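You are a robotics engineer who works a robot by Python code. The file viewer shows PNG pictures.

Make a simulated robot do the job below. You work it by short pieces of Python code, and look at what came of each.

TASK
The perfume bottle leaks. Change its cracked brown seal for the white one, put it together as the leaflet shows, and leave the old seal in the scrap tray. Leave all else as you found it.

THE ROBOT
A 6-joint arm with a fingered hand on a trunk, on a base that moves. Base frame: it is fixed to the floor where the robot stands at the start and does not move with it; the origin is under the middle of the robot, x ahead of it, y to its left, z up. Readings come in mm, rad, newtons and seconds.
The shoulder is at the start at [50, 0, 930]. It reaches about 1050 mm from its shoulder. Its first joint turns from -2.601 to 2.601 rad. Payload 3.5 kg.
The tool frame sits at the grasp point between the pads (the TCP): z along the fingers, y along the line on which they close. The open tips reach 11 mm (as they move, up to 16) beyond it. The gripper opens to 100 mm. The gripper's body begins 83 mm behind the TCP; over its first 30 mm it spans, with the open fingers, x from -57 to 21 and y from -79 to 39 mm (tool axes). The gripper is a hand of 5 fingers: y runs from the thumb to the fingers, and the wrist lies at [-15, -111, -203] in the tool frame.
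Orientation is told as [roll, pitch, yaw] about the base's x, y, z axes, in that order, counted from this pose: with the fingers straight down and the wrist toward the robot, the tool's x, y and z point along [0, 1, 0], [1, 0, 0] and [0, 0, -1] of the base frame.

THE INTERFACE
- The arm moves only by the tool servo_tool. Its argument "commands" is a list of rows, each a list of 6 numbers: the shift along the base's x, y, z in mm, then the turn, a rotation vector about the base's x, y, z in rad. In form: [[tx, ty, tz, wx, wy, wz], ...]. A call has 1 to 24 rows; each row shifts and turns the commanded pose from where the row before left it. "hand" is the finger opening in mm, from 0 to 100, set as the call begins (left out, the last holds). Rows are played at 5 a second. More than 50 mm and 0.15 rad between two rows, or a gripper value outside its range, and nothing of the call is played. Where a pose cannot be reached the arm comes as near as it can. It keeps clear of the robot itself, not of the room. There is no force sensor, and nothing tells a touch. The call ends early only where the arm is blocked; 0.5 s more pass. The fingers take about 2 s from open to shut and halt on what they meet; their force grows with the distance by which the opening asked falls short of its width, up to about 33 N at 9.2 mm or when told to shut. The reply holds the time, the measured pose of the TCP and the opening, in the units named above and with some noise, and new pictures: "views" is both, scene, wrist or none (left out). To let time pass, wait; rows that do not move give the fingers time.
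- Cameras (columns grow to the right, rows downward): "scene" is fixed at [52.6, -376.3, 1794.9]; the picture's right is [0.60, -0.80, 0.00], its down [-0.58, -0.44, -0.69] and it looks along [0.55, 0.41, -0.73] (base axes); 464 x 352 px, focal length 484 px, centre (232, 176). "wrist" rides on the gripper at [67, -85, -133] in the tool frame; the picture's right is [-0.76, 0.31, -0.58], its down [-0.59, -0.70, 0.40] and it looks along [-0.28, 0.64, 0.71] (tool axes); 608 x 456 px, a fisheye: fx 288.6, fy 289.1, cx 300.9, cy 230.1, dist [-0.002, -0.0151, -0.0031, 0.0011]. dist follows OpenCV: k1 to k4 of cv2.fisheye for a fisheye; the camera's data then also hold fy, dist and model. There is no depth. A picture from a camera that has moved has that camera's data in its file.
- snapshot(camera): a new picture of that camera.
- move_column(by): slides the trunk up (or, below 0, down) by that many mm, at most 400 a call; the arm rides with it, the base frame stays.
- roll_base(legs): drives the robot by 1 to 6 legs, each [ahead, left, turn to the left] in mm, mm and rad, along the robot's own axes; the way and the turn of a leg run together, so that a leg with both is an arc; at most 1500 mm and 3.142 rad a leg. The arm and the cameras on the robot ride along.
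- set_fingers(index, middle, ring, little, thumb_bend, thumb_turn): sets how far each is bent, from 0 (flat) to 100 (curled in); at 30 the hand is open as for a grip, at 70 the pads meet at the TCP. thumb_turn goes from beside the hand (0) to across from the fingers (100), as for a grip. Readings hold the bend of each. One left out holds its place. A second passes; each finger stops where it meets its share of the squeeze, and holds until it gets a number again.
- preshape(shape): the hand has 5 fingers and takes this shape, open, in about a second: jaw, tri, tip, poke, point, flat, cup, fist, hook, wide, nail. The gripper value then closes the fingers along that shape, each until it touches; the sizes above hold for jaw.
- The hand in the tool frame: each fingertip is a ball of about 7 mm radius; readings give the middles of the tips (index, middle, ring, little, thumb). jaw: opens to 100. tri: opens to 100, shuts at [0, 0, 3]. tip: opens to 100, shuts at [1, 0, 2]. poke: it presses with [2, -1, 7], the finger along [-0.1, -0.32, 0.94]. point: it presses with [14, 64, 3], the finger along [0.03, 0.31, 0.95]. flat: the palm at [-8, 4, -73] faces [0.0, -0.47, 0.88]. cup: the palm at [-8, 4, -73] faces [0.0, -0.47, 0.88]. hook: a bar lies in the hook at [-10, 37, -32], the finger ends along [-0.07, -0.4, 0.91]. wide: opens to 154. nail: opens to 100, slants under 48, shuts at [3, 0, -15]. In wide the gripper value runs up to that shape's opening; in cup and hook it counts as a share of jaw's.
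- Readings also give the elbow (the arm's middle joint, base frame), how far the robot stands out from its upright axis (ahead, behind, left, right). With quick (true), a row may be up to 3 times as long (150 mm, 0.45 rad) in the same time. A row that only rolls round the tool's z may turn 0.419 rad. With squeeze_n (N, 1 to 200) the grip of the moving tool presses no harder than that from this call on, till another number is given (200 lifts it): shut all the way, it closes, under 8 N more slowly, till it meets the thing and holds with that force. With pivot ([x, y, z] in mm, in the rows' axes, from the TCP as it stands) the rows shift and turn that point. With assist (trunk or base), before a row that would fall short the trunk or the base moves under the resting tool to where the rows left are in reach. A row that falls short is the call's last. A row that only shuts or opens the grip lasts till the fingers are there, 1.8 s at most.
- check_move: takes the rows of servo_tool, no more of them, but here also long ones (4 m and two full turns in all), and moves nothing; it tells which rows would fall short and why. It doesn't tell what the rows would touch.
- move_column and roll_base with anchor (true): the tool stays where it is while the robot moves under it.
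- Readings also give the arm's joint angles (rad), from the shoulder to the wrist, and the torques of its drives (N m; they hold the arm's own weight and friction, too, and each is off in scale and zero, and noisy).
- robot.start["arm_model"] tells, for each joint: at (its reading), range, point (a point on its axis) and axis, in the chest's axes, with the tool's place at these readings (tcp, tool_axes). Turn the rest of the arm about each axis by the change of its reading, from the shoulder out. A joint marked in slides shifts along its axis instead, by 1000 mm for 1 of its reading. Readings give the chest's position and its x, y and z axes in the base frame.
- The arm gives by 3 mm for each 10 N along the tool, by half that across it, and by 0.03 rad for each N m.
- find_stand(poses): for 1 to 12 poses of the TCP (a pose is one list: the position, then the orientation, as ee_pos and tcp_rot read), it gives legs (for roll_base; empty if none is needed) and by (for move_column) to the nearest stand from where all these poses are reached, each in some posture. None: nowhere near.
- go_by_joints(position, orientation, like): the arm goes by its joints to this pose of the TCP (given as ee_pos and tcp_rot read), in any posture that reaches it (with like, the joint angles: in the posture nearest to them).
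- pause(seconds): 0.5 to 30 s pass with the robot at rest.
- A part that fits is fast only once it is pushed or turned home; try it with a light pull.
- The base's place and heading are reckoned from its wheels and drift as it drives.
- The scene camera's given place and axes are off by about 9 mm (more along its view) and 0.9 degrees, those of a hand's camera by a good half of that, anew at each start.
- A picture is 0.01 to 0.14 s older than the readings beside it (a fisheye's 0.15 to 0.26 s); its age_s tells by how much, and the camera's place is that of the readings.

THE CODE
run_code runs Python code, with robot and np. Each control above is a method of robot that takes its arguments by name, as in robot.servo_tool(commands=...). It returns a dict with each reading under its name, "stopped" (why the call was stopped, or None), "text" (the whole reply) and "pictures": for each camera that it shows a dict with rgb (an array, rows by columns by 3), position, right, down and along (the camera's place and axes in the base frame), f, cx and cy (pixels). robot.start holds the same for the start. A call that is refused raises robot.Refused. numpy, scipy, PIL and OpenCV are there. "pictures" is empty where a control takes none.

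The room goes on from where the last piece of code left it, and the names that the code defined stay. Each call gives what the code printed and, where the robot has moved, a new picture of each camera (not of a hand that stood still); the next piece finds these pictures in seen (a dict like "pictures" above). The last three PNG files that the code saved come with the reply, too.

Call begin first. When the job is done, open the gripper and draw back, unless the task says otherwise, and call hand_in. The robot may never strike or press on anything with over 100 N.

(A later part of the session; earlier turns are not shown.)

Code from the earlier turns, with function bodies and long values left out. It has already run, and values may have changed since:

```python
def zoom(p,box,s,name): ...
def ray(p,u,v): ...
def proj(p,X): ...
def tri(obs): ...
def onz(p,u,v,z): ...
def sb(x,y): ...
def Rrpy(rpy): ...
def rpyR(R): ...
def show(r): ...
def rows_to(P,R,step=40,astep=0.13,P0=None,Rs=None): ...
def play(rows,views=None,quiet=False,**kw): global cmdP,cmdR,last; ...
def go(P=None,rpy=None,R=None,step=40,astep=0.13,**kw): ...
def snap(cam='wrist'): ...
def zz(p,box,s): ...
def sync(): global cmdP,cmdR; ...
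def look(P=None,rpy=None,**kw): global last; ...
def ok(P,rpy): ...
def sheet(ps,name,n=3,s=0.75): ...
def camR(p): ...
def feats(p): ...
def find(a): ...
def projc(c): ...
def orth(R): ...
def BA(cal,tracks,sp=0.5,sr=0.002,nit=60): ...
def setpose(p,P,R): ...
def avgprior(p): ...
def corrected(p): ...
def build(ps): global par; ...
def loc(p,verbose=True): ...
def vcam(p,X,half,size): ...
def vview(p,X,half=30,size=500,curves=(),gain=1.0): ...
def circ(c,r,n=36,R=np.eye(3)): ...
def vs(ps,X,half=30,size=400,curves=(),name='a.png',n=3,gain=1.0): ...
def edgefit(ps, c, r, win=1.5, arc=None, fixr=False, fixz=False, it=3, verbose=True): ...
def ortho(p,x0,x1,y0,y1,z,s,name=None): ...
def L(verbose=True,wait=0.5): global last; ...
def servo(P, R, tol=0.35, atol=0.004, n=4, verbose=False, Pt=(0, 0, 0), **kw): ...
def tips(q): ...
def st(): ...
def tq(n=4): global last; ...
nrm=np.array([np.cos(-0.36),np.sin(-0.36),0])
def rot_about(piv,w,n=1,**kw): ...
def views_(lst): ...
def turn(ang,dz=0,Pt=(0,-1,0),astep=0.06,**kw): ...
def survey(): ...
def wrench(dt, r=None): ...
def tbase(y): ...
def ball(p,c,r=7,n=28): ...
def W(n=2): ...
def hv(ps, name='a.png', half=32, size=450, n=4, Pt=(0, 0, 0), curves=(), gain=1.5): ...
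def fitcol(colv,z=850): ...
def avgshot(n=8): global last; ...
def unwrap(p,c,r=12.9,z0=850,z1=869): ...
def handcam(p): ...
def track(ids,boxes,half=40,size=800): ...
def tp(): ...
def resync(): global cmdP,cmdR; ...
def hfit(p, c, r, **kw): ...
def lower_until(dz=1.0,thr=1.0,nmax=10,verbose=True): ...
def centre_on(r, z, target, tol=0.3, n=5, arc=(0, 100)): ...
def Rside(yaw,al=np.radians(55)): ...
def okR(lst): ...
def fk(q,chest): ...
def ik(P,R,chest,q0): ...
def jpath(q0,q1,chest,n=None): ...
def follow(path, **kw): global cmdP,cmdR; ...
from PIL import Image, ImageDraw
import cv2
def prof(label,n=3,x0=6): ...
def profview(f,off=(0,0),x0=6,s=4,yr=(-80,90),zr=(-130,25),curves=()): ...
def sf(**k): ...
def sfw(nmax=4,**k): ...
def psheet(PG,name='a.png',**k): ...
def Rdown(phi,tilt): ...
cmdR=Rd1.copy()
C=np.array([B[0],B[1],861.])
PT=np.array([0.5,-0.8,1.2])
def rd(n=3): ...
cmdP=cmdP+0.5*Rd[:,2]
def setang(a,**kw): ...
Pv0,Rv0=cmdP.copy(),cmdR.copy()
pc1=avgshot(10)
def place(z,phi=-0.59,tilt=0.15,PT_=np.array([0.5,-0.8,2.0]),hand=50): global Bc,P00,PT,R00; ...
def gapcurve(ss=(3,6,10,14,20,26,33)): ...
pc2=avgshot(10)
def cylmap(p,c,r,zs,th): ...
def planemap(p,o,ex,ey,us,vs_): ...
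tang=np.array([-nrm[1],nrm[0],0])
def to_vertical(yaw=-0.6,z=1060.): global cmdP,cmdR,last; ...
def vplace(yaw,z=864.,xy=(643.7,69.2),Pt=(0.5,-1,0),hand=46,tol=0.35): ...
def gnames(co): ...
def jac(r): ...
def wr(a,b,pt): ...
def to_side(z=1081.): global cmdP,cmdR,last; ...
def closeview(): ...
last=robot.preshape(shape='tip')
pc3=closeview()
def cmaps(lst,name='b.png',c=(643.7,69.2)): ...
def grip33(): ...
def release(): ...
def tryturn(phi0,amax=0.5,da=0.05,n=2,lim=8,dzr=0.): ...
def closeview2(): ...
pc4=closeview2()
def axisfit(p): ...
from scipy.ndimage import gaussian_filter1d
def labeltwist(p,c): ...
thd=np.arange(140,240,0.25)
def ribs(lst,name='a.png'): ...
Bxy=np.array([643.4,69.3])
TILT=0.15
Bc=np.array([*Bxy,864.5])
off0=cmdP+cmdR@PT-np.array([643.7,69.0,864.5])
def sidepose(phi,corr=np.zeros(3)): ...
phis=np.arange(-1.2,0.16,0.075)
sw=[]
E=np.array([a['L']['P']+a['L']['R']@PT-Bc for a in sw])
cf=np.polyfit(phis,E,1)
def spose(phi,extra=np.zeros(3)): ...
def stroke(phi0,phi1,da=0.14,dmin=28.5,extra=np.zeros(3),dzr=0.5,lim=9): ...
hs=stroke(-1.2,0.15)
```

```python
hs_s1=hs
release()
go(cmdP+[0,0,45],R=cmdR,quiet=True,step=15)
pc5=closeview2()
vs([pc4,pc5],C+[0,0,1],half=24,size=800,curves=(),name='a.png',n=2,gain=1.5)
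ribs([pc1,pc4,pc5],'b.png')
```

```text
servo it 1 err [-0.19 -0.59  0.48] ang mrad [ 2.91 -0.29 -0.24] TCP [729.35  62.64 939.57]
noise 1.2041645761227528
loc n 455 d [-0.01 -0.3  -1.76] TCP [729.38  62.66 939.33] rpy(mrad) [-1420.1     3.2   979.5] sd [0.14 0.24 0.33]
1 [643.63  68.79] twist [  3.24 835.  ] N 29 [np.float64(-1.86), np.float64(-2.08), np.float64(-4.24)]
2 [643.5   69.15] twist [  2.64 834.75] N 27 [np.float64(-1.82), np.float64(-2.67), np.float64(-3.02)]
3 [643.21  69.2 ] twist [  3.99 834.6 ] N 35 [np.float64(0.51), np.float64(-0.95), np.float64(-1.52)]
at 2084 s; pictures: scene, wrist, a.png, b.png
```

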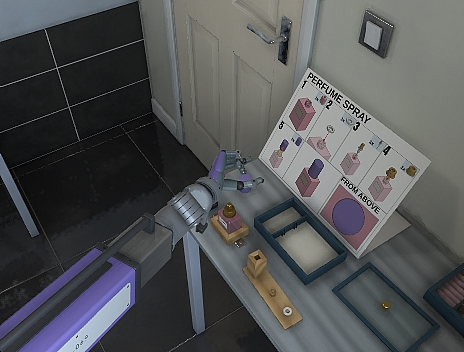

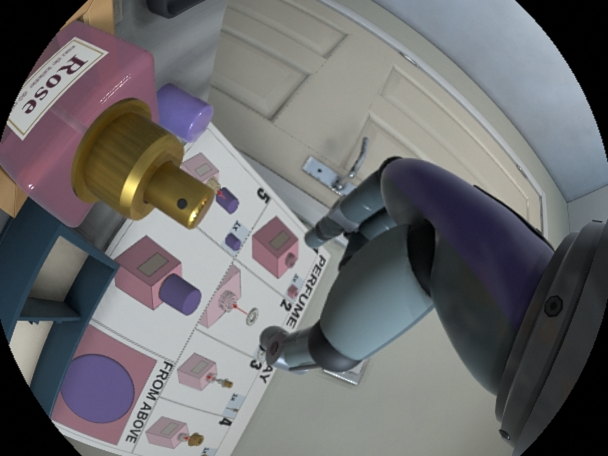

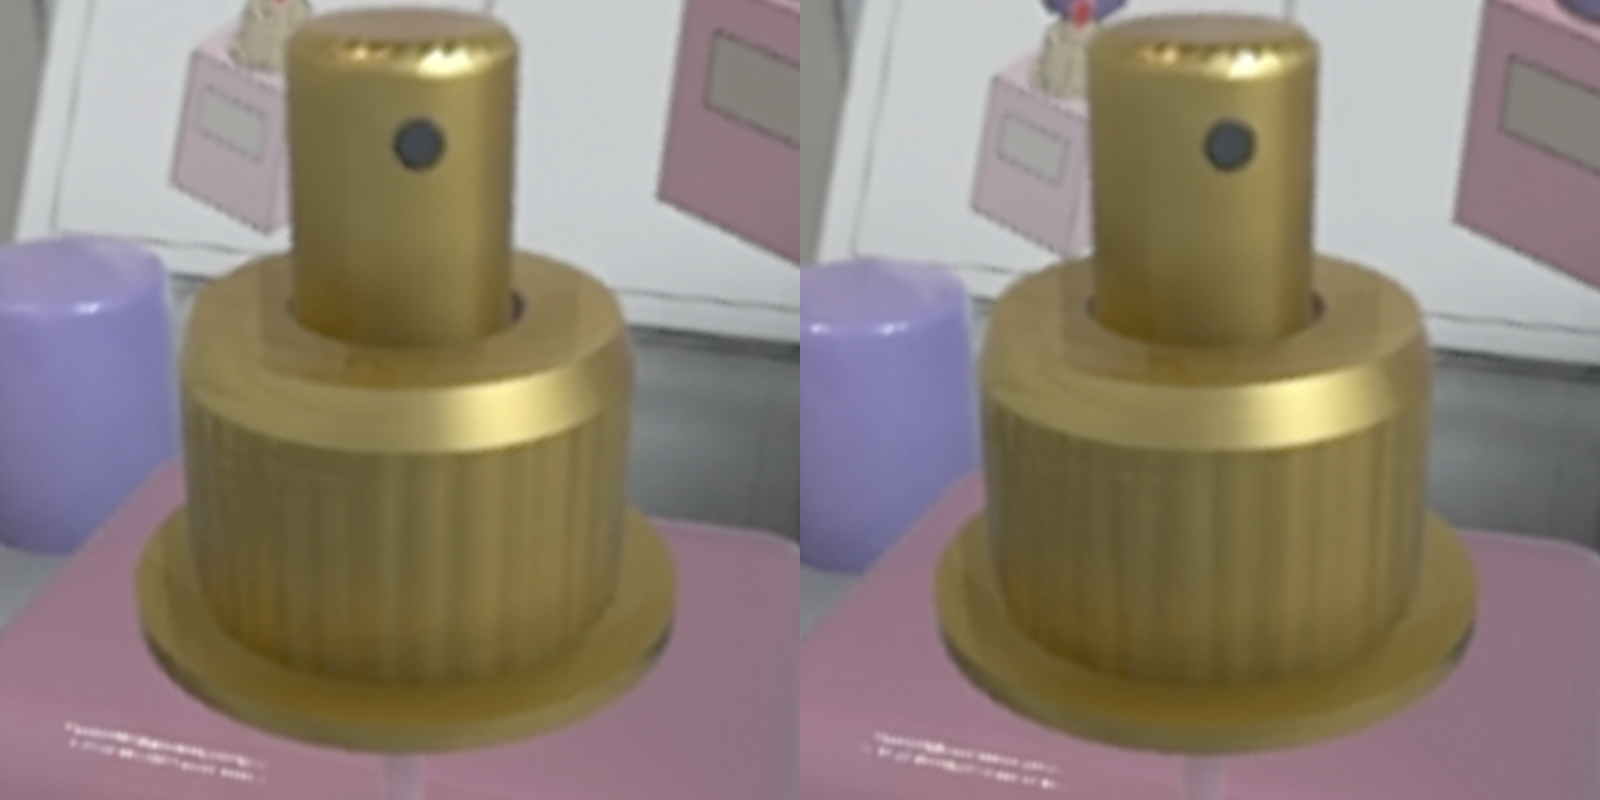

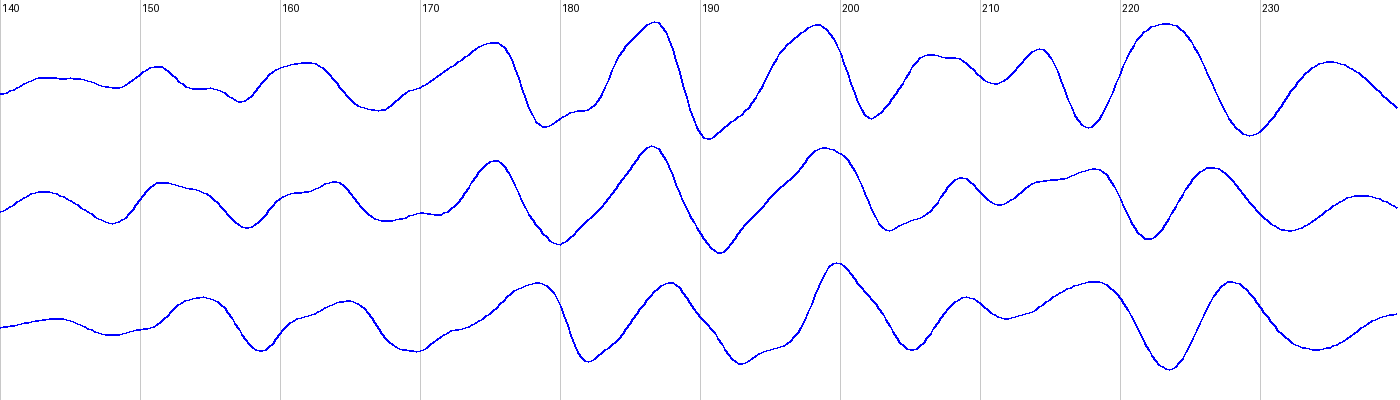

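```python
go(Pv0+[0,0,18],R=Rv0,quiet=True,step=25)
PT=np.array([0.0,-1.5,2.3]); Bc=np.array([643.3,69.3,864.3])
def approach(phi0,back=0.06):
    P,R=spose(phi0-back)
    go(P+[0,0,max(min(cmdP[2]-P[2],60),0)],R=R,quiet=True,hand=56,astep=0.1)
    go(P,R=R,quiet=True,step=12)
    follow([spose(phi0)])
    cs=[]
    for i in range(2):
        q=L(verbose=False); cs.append(q['R'].T@(Bc-q['P']))
    print('collar in tool',np.mean(cs,0).round(2))
def ramp(ss=(6,12,18,24,29,33,200),n=4):
    play([[0]*6]*4,quiet=True,hand=32); out=[]
    for s in ss:
        play([[0]*6]*(10 if s<8 else n),quiet=True,hand=0,squeeze_n=s)
        r=robot.pause(seconds=1.0); T=np.array(r['fingertips']); out.append((s,float(np.linalg.norm(T[0]-T[4]).round(1)),r['finger_gap']))
    print(out,T[[0,4]].tolist())
approach(-1.22)
ramp()
for i in range(3):
    play([[0]*6]*5,quiet=True,hand=0,squeeze_n=200); T=np.array(last['fingertips']); print(np.linalg.norm(T[0]-T[4]).round(1),last['finger_gap'],last['bend'])
```

```text
collar in tool [-1.33 -2.9   2.28]
[(6, 36.8, 25.9), (12, 34.6, 17.9), (18, 35.0, 16.8), (24, 33.3, 20.2), (29, 33.2, 18.5), (33, 33.5, 18.5), (200, 33.5, 18.5)] [[1.2, 14.5, 2.8], [0.6, -19.0, 2.4]]
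33.5 18.5 [64.0, 100.0, 100.0, 100.0, 60.0, 100.0]
33.5 18.5 [64.0, 100.0, 100.0, 100.0, 60.0, 100.0]
32.3 17.1 [63.0, 100.0, 100.0, 100.0, 60.0, 100.0]
at 2111 s; pictures: scene, wrist
```

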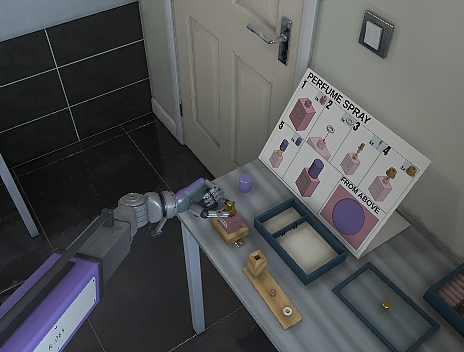

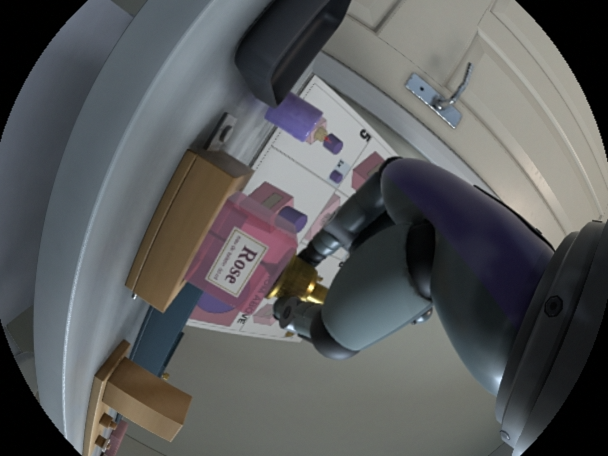

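```python
r=robot.pause(seconds=0.5); print(r['time'], r['ee_pos'], r['finger_gap'])
hs=stroke(-1.22,-0.45,da=0.07,dmin=29)
vs(hs,Bc+[0,0,3],half=25,size=400,name='a.png',n=4,gain=1.5)
```

```text
2111.4 [644.9, 71.4, 864.4] 17.0
-1.15 33.2 [[1.1, 15.3, 3.1], [-0.1, -17.8, 1.6]] [2.16 0.18 0.01 0.03 0.02 0.21]
-1.08 33.2 [[1.1, 15.3, 3.1], [-0.1, -17.8, 1.6]] [ 1.77  0.24  0.71  0.03 -0.12  0.11]
-1.01 33.2 [[1.1, 15.3, 3.1], [-0.1, -17.8, 1.6]] [ 1.58  0.45  0.63  0.01 -0.04  0.06]
-0.94 34.2 [[1.1, 15.3, 3.1], [0.9, -18.9, 2.9]] [ 1.33 -0.83 -0.19 -0.02 -0.5   0.42]
-0.87 34.2 [[1.1, 15.3, 3.1], [0.9, -18.9, 2.9]] [ 1.14 -0.24  0.62  0.04 -0.08  0.18]
-0.8 34.2 [[1.1, 15.3, 3.1], [0.9, -18.9, 2.9]] [0.73 0.06 1.5  0.14 0.09 0.29]
-0.73 34.2 [[1.1, 15.3, 3.1], [0.9, -18.9, 2.9]] [ 0.81  0.72  2.12  0.08  0.21 -0.04]
-0.66 33.4 [[1.1, 15.3, 3.1], [-0.8, -18.0, 3.0]] [ 0.87 -0.79  0.02  0.25 -0.23  0.77]
-0.59 32.8 [[1.1, 15.3, 3.1], [1.8, -17.5, 3.3]] [0.92 1.28 1.93 0.07 0.12 0.11]
-0.52 33.1 [[1.1, 15.3, 3.1], [-0.3, -17.8, 2.6]] [0.96 0.24 2.31 0.13 0.23 0.32]
-0.45 33.8 [[0.8, 16.0, 3.3], [-0.3, -17.8, 2.6]] [ 0.53  0.03  1.99 -0.02  0.12 -0.05]
at 2118 s; pictures: scene, wrist, a.png
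```

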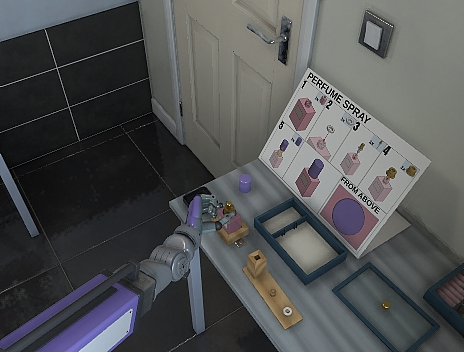

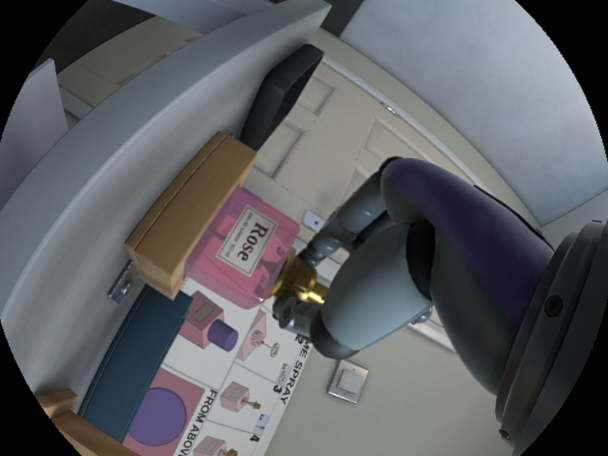

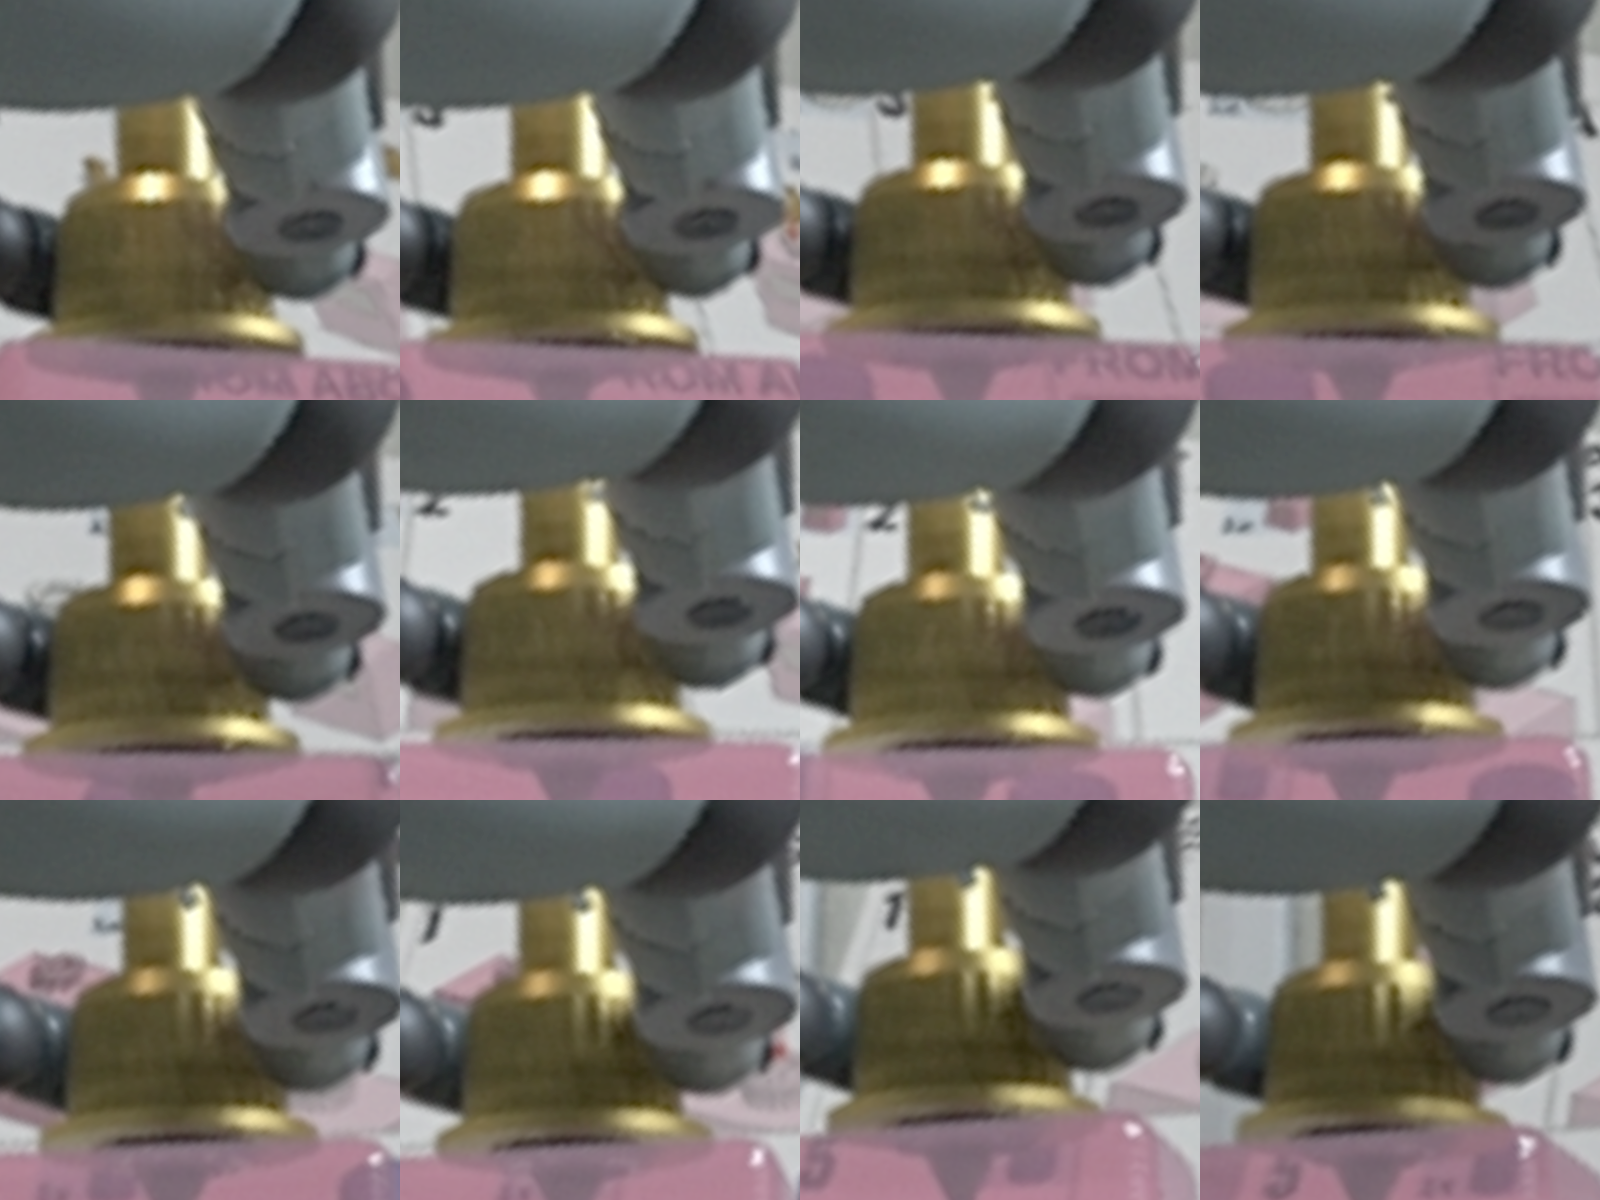

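```python
release()
Bc=np.array([643.3,69.3,867.0]); PT=np.array([0.3,-2.0,2.3])
approach(-0.75)
ramp((6,14,22,29,200))
hs=stroke(-0.75,0.02,da=0.07,dmin=29,dzr=-1.0)
vs(hs,Bc+[0,0,0],half=25,size=400,name='a.png',n=4,gain=1.5)
```

```text
collar in tool [ 0.76 -2.15  3.05]
[(6, 36.1, 20.1), (14, 34.1, 19.1), (22, 31.7, 13.3), (29, 30.9, 14.4), (200, 23.3, 11.3)] [[0.7, 10.8, 3.1], [-3.6, -11.9, 0.4]]
-0.68 23.4 [[0.7, 10.8, 3.1], [-3.0, -12.2, 1.0]] [ -4.31   2.55 -13.34  -0.14  -0.41   0.34]
at 2140 s; pictures: scene, wrist, a.png
```

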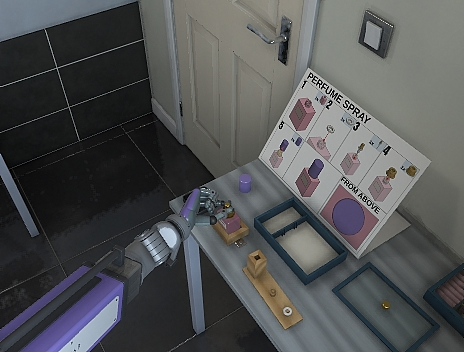

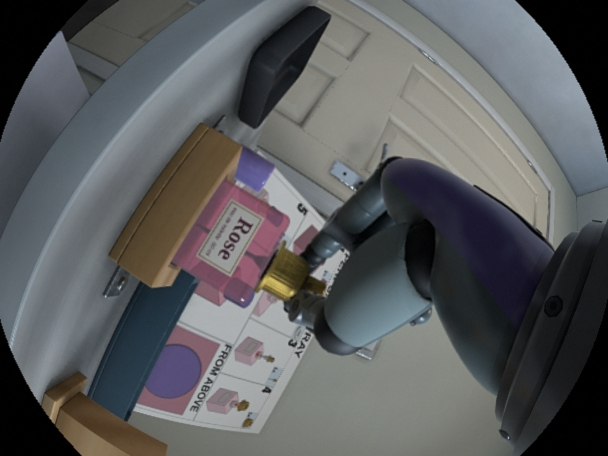

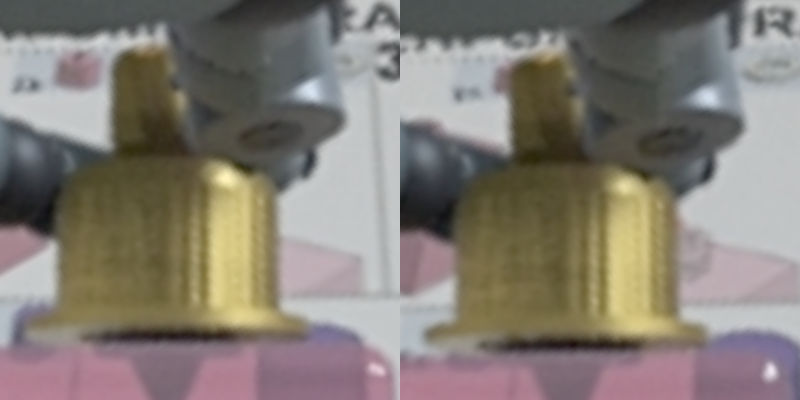

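```python
release()
print(wr(rd(2),sw[7],Bc).round(2))
Bc=np.array([643.3,69.3,864.6]); PT=np.array([0.3,-2.0,2.3])
approach(-0.72)
hs0=snap()
ramp((6,14,22,29,33))
hs=stroke(-0.72,0.05,da=0.07,dmin=29,dzr=-1.0)
vs(hs,Bc+[0,0,3],half=25,size=400,name='a.png',n=4,gain=1.5)
```

```text
[ 0.2  -1.49 -0.47  0.12 -0.29  0.55]
collar in tool [ 2.06 -1.79  2.01]
[(6, 35.7, 24.3), (14, 34.9, 18.0), (22, 34.9, 14.9), (29, 32.9, 13.1), (33, 32.2, 13.9)] [[1.1, 13.8, 3.3], [-0.1, -18.4, 3.3]]
-0.65 33.3 [[0.9, 14.9, 3.8], [-0.1, -18.4, 3.3]] [ 1.12  1.26 -2.28 -0.11 -0.09 -0.3 ]
-0.58 32.6 [[1.0, 14.2, 2.8], [-0.1, -18.4, 3.3]] [ 0.95  1.5  -2.68  0.05  0.14  0.23]
-0.51 33.1 [[1.1, 14.7, 2.8], [-0.1, -18.4, 3.3]] [-0.77  2.07 -3.87 -0.01 -0.33  0.01]
-0.44 33.1 [[1.1, 14.7, 2.8], [-0.1, -18.4, 3.3]] [ 0.35  0.83 -2.6   0.04  0.12  0.34]
-0.37 33.1 [[1.1, 14.7, 2.8], [-0.1, -18.4, 3.3]] [ 1.29 -0.33  1.63  0.07  0.64  0.71]
-0.3 33.1 [[1.1, 14.7, 2.8], [-0.1, -18.4, 3.3]] [ 0.46  1.6  -0.48  0.    0.39  0.23]
-0.23 33.1 [[1.1, 14.7, 2.8], [-0.1, -18.4, 3.3]] [-0.05  0.73 -2.17  0.03 -0.02  0.31]
-0.16 33.1 [[1.1, 14.7, 2.8], [-0.1, -18.4, 3.3]] [0.5  0.45 0.21 0.01 0.32 0.31]
-0.09 33.1 [[1.1, 14.7, 2.8], [-0.1, -18.4, 3.3]] [-0.08  2.05 -1.12 -0.07  0.29  0.06]
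-0.02 33.1 [[1.1, 14.7, 2.8], [-0.1, -18.4, 3.3]] [-1.1  -0.09 -1.47 -0.06  0.35  0.33]
0.05 33.1 [[1.1, 14.7, 2.8], [-0.1, -18.4, 3.3]] [-1.44  1.91 -3.64  0.05 -0.07 -0.02]
at 2169 s; pictures: scene, wrist, a.png
```

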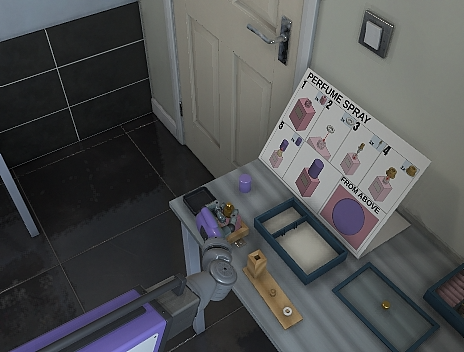

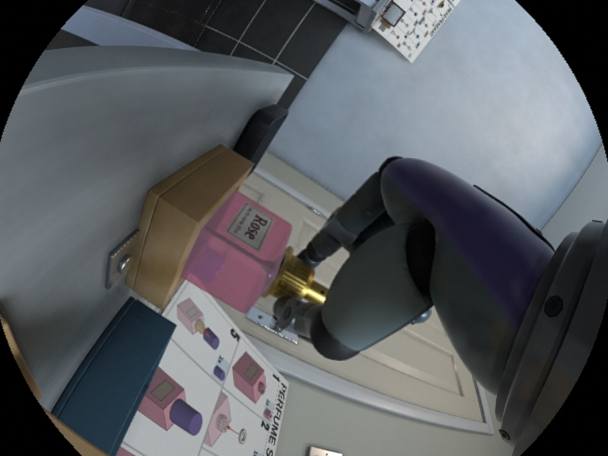

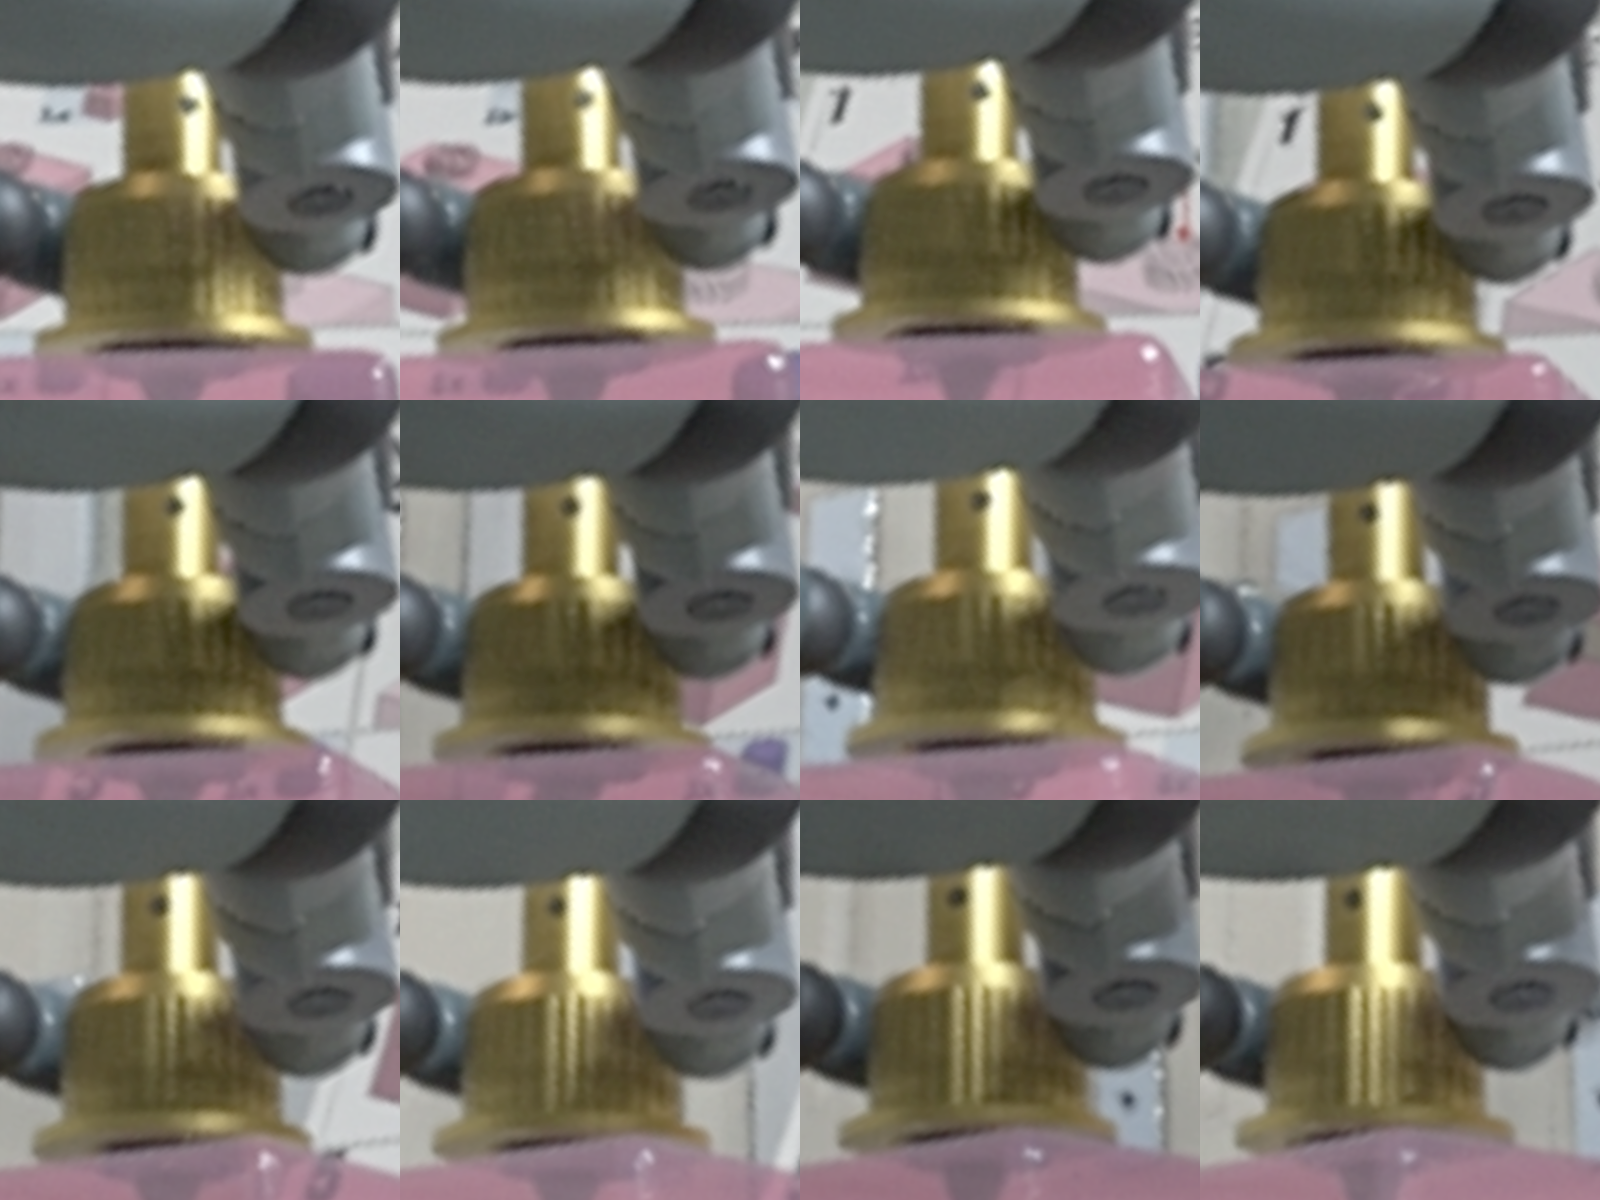

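```python
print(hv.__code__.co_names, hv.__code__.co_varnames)
ref=hs[5]
def handify(p,ref):
    p2=dict(ref); p2['rgb']=p['rgb']; p2.pop('flt',None); return p2
rows=[]
cp=np.array(ref['position']); dv=Bc-cp; dv[2]=0; dv/=np.linalg.norm(dv); ex=np.array([dv[1],-dv[0],0])
for p in hs:
    m=planemap(handify(p,ref),Bc-dv*10-np.array([0,0,864.6]),ex,np.array([0,0,1.]),np.arange(-22,12,0.05),np.arange(863,856,-0.25))
    rows.append(m)
K=np.vstack([cv2.resize(m,(1360,70)) for m in rows])
G=K[...,:2].mean(2); Hh=G-cv2.GaussianBlur(G,(0,0),sigmaX=40,sigmaY=0.1)
Image.fromarray(np.clip(K*1.6,0,255).astype(np.uint8)).save('a.png')
Image.fromarray(np.clip(128+np.vstack([np.tile(Hh[i*70:(i+1)*70].mean(0),(70,1)) for i in range(len(rows))])*9,0,255).astype(np.uint8)).save('b.png')
```

```text
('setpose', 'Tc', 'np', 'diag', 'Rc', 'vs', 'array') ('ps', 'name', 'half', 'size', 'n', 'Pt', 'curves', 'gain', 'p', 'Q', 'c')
at 2169 s; pictures: a.png, b.png
```

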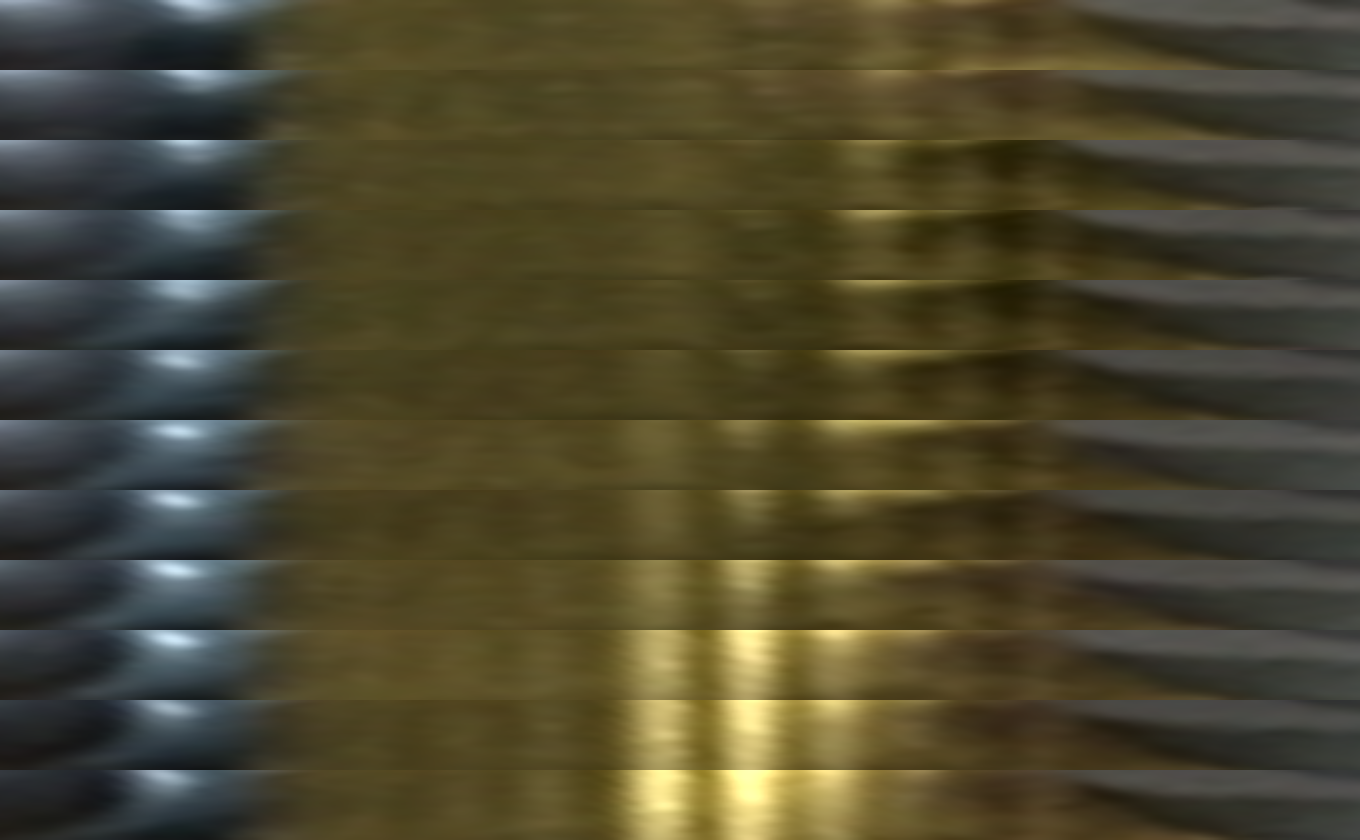

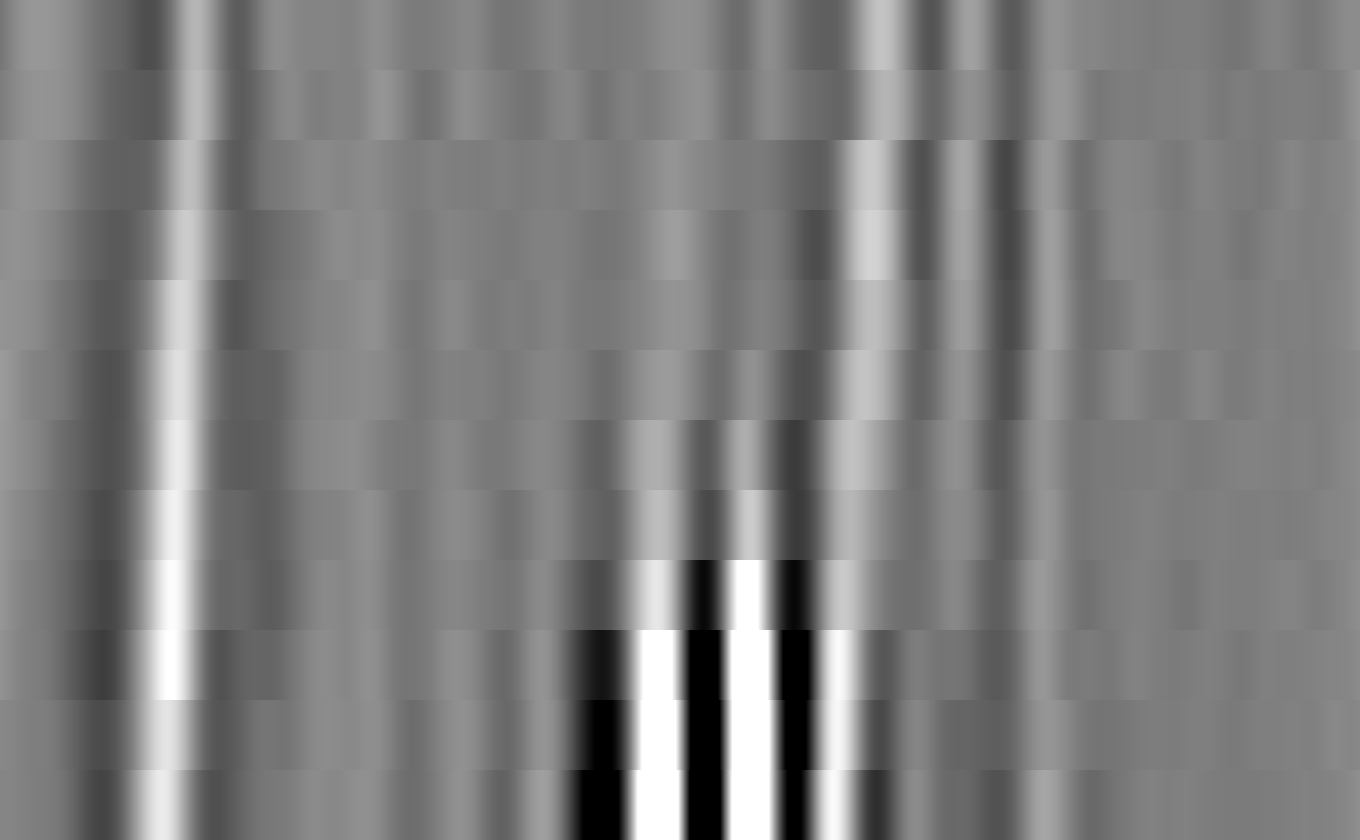

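```python
def kymo(hs,name='b.png',zc=(863,856)):
    ref=hs[len(hs)//2]; cp=np.array(ref['position']); dv=Bc-cp; dv[2]=0; dv/=np.linalg.norm(dv); ex=np.array([dv[1],-dv[0],0])
    rows=[]
    for p in hs:
        m=planemap(handify(p,ref),np.array([Bc[0],Bc[1],0])-dv*10,ex,np.array([0,0,1.]),np.arange(-22,12,0.05),np.arange(zc[0],zc[1],-0.25))
        g=m[...,:2].mean((0,2)); rows.append(np.tile(g-gaussian_filter1d(g,20),(30,1)))
    Image.fromarray(np.clip(128+np.vstack(rows)*9,0,255).astype(np.uint8)).save(name)
kymo(hs_s1)
release()
go(cmdP+[0,0,45],R=cmdR,quiet=True,step=15)
pc6=closeview2()
vs([pc1,pc6],C+[0,0,1],half=24,size=800,curves=(),name='a.png',n=2,gain=1.5)
```

```text
servo it 2 err [ 0.28 -0.51  0.7 ] ang mrad [1.93 4.89 4.09] TCP [728.89  62.56 939.34]
noise 2.5411553789019323
loc n 406 d [ 0.53  0.13 -1.91] TCP [728.94  62.54 939.3 ] rpy(mrad) [-1422.8     0.1   975.3] sd [0.13 0.1  0.22]
at 2186 s; pictures: scene, wrist, b.png, a.png
```

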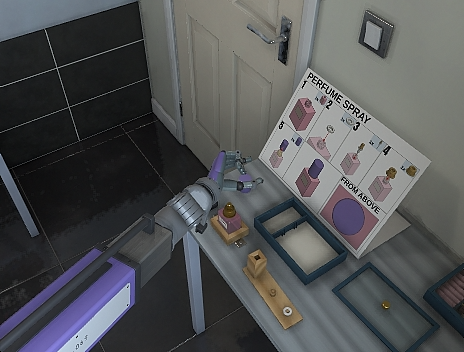

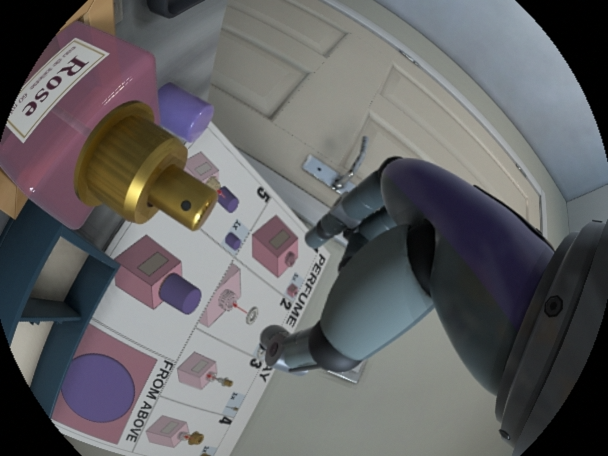

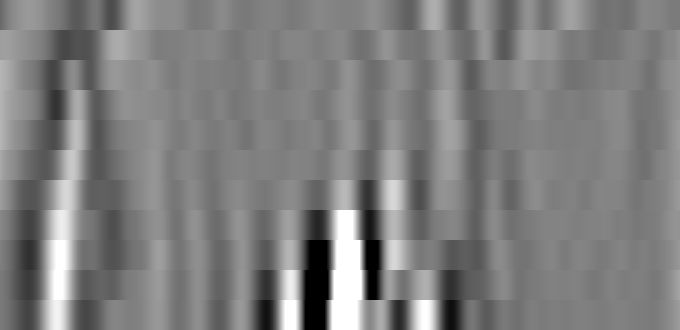

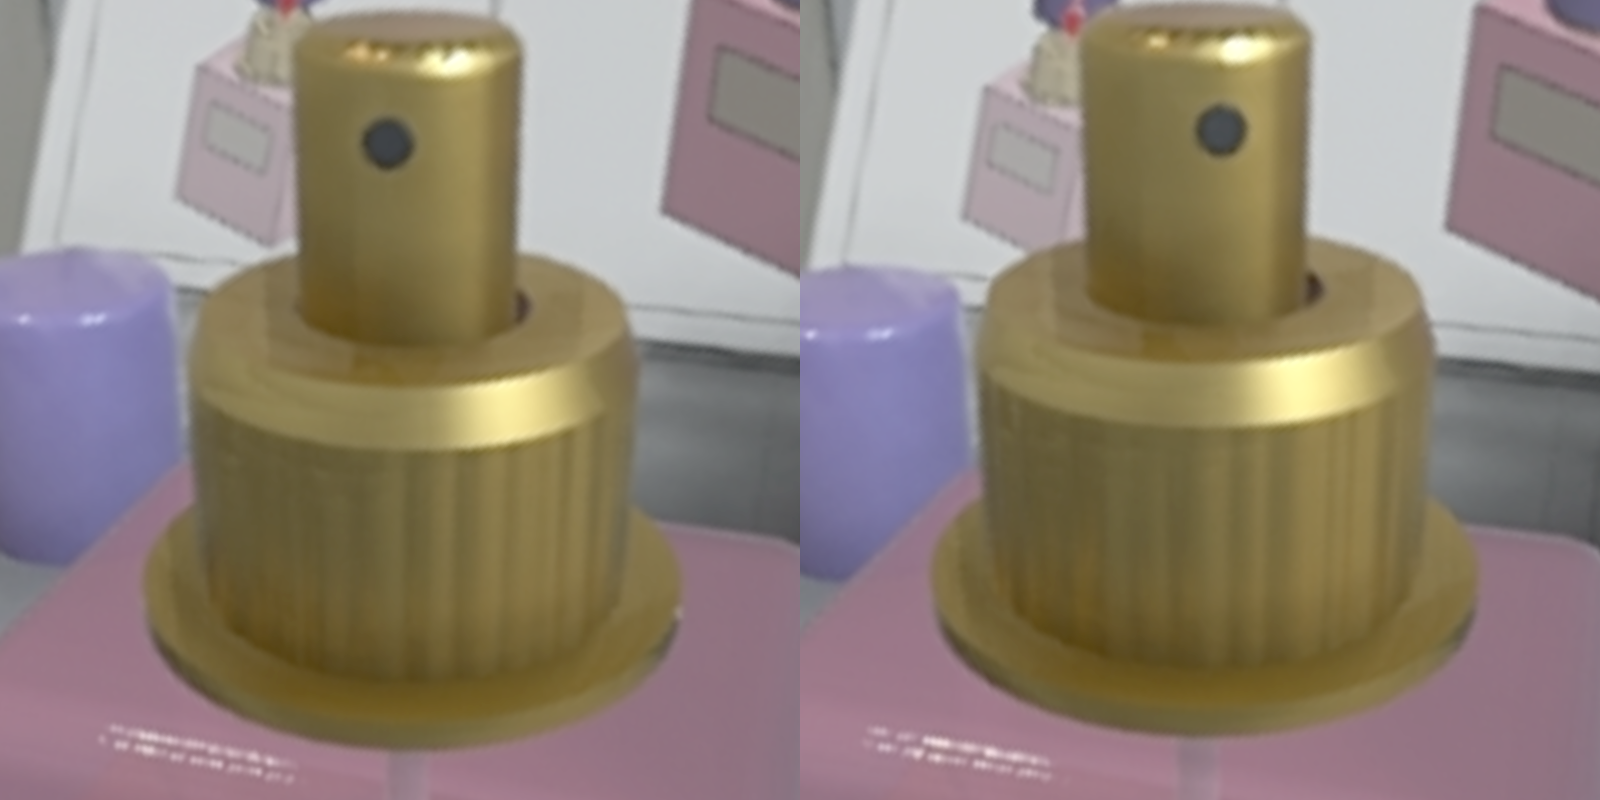

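```python
go(Pv0+[0,0,18],R=Rv0,quiet=True,step=25)
Bc=np.array([643.2,69.3,863.8]); PT=np.array([0.3,-2.0,2.8])
approach(-1.2)
ramp((6,12,18))
hs=stroke(-1.2,0.15,da=0.075,dmin=30,dzr=0.8)
kymo(hs)
vs(hs[::2],Bc+[0,0,0],half=25,size=320,name='a.png',n=5,gain=1.5)
```

```text
collar in tool [-0.   -1.61  2.38]
[(6, 36.9, 27.7), (12, 35.6, 25.4), (18, 34.7, 18.4)] [[1.5, 13.5, 2.7], [0.9, -21.2, 2.1]]
-1.12 34.5 [[2.1, 15.0, 2.8], [0.8, -19.5, 1.7]] [-1.23  0.51 -2.4  -0.19 -0.38  0.06]
-1.05 34.5 [[2.1, 15.0, 2.8], [0.8, -19.5, 1.7]] [ 0.38  0.46 -1.28 -0.04 -0.11 -0.04]
-0.98 34.5 [[2.1, 15.0, 2.8], [0.8, -19.5, 1.7]] [-1.68 -0.45 -3.63 -0.16 -0.37  0.29]
-0.9 34.5 [[2.1, 15.0, 2.8], [0.8, -19.5, 1.7]] [-0.33  0.75 -3.33 -0.05 -0.25  0.27]
-0.82 34.5 [[2.1, 15.0, 2.8], [0.8, -19.5, 1.7]] [ 0.08  1.44 -0.32  0.02  0.19 -0.01]
-0.75 34.5 [[2.1, 15.0, 2.8], [0.8, -19.5, 1.7]] [ 0.55  0.48 -1.08 -0.01 -0.28  0.26]
-0.68 34.5 [[2.1, 15.0, 2.8], [0.8, -19.5, 1.7]] [-1.06  1.28 -0.08 -0.09  0.39 -0.32]
-0.6 35.2 [[2.1, 15.0, 2.8], [1.7, -20.2, 1.9]] [-2.04  0.13 -1.5  -0.04 -0.43  0.18]
-0.52 35.2 [[2.1, 15.0, 2.8], [1.7, -20.2, 1.9]] [-0.84 -1.17 -2.24  0.27 -0.33  0.9 ]
-0.45 35.2 [[2.1, 15.0, 2.8], [1.7, -20.2, 1.9]] [-0.31 -1.4  -0.16  0.18  0.28  0.87]
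-0.38 35.2 [[2.1, 15.0, 2.8], [1.7, -20.2, 1.9]] [-0.62 -1.17 -0.85  0.11 -0.54  0.21]
-0.3 35.2 [[2.1, 15.0, 2.8], [1.7, -20.2, 1.9]] [-0.34  0.38  1.09 -0.13  0.66  0.05]
-0.22 35.2 [[2.1, 15.0, 2.8], [1.7, -20.2, 1.9]] [ 0.11 -1.24  1.41  0.01  0.51  0.5 ]
-0.15 35.2 [[2.1, 15.0, 2.8], [1.7, -20.2, 1.9]] [-0.69 -0.71  0.71  0.1   0.    0.29]
-0.07 35.2 [[2.1, 15.0, 2.8], [1.7, -20.2, 1.9]] [-0.48  0.18  1.05 -0.    0.17  0.04]
0.0 35.7 [[2.9, 15.5, 2.5], [1.7, -20.2, 1.9]] [-0.59 -1.5  -1.41 -0.06  0.28  0.54]
0.07 35.7 [[2.9, 15.5, 2.5], [1.7, -20.2, 1.9]] [-1.28 -0.3  -0.27 -0.19  0.15 -0.11]
0.15 35.7 [[2.9, 15.5, 2.5], [1.7, -20.2, 1.9]] [-0.67 -1.6   0.54 -0.18  0.19  0.16]
at 2215 s; pictures: scene, wrist, b.png, a.png
```

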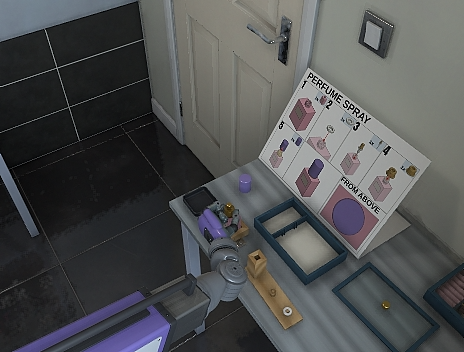

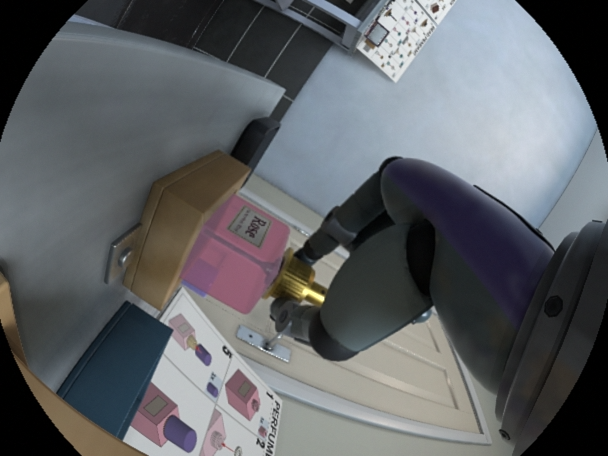

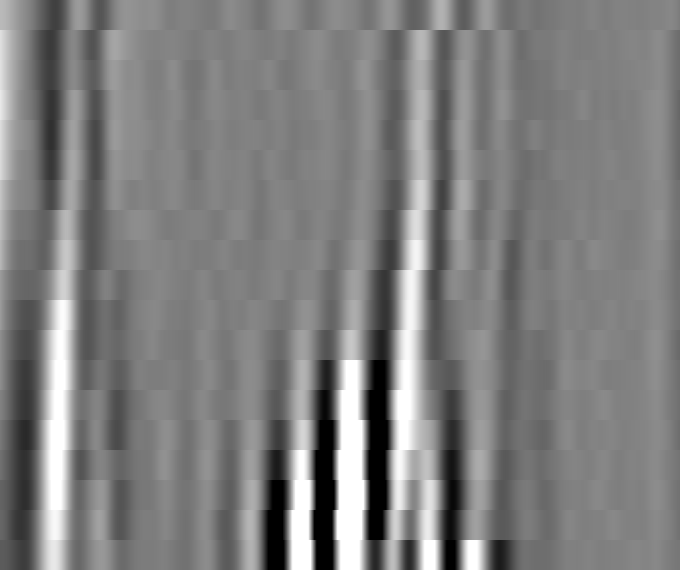

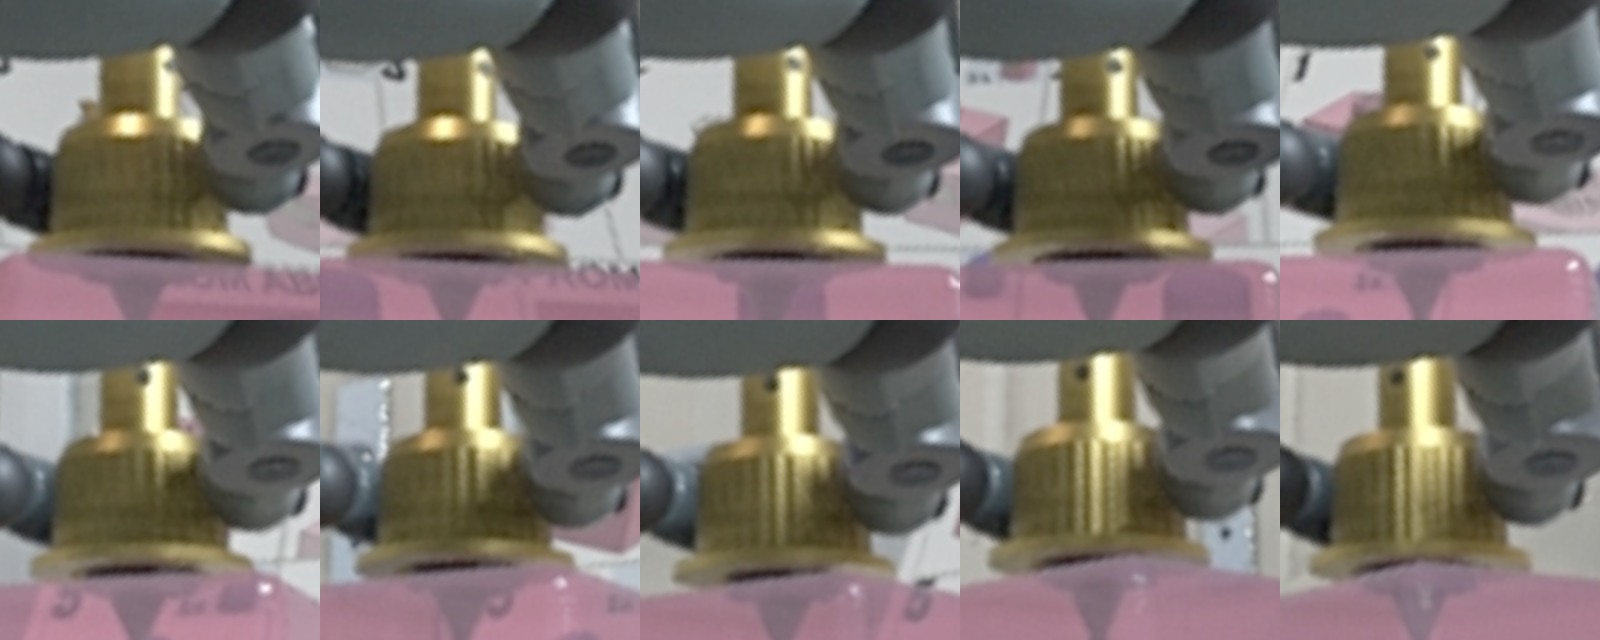

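```python
h0=snap()
go(cmdP+[0,0,5],R=cmdR,quiet=True,step=2.5); h1=snap(); a=rd(3); print(wr(a,sw[-1],Bc).round(2))
go(cmdP+[0,0,-5],R=cmdR,quiet=True,step=2.5); h2=snap()
vs([h0,h1,h2],Bc+[0,0,-25],half=60,size=530,name='a.png',n=3,gain=1.5)
```

```text
[-0.26  0.02  1.29  0.   -0.07  0.  ]
at 2218 s; pictures: scene, wrist, a.png
```

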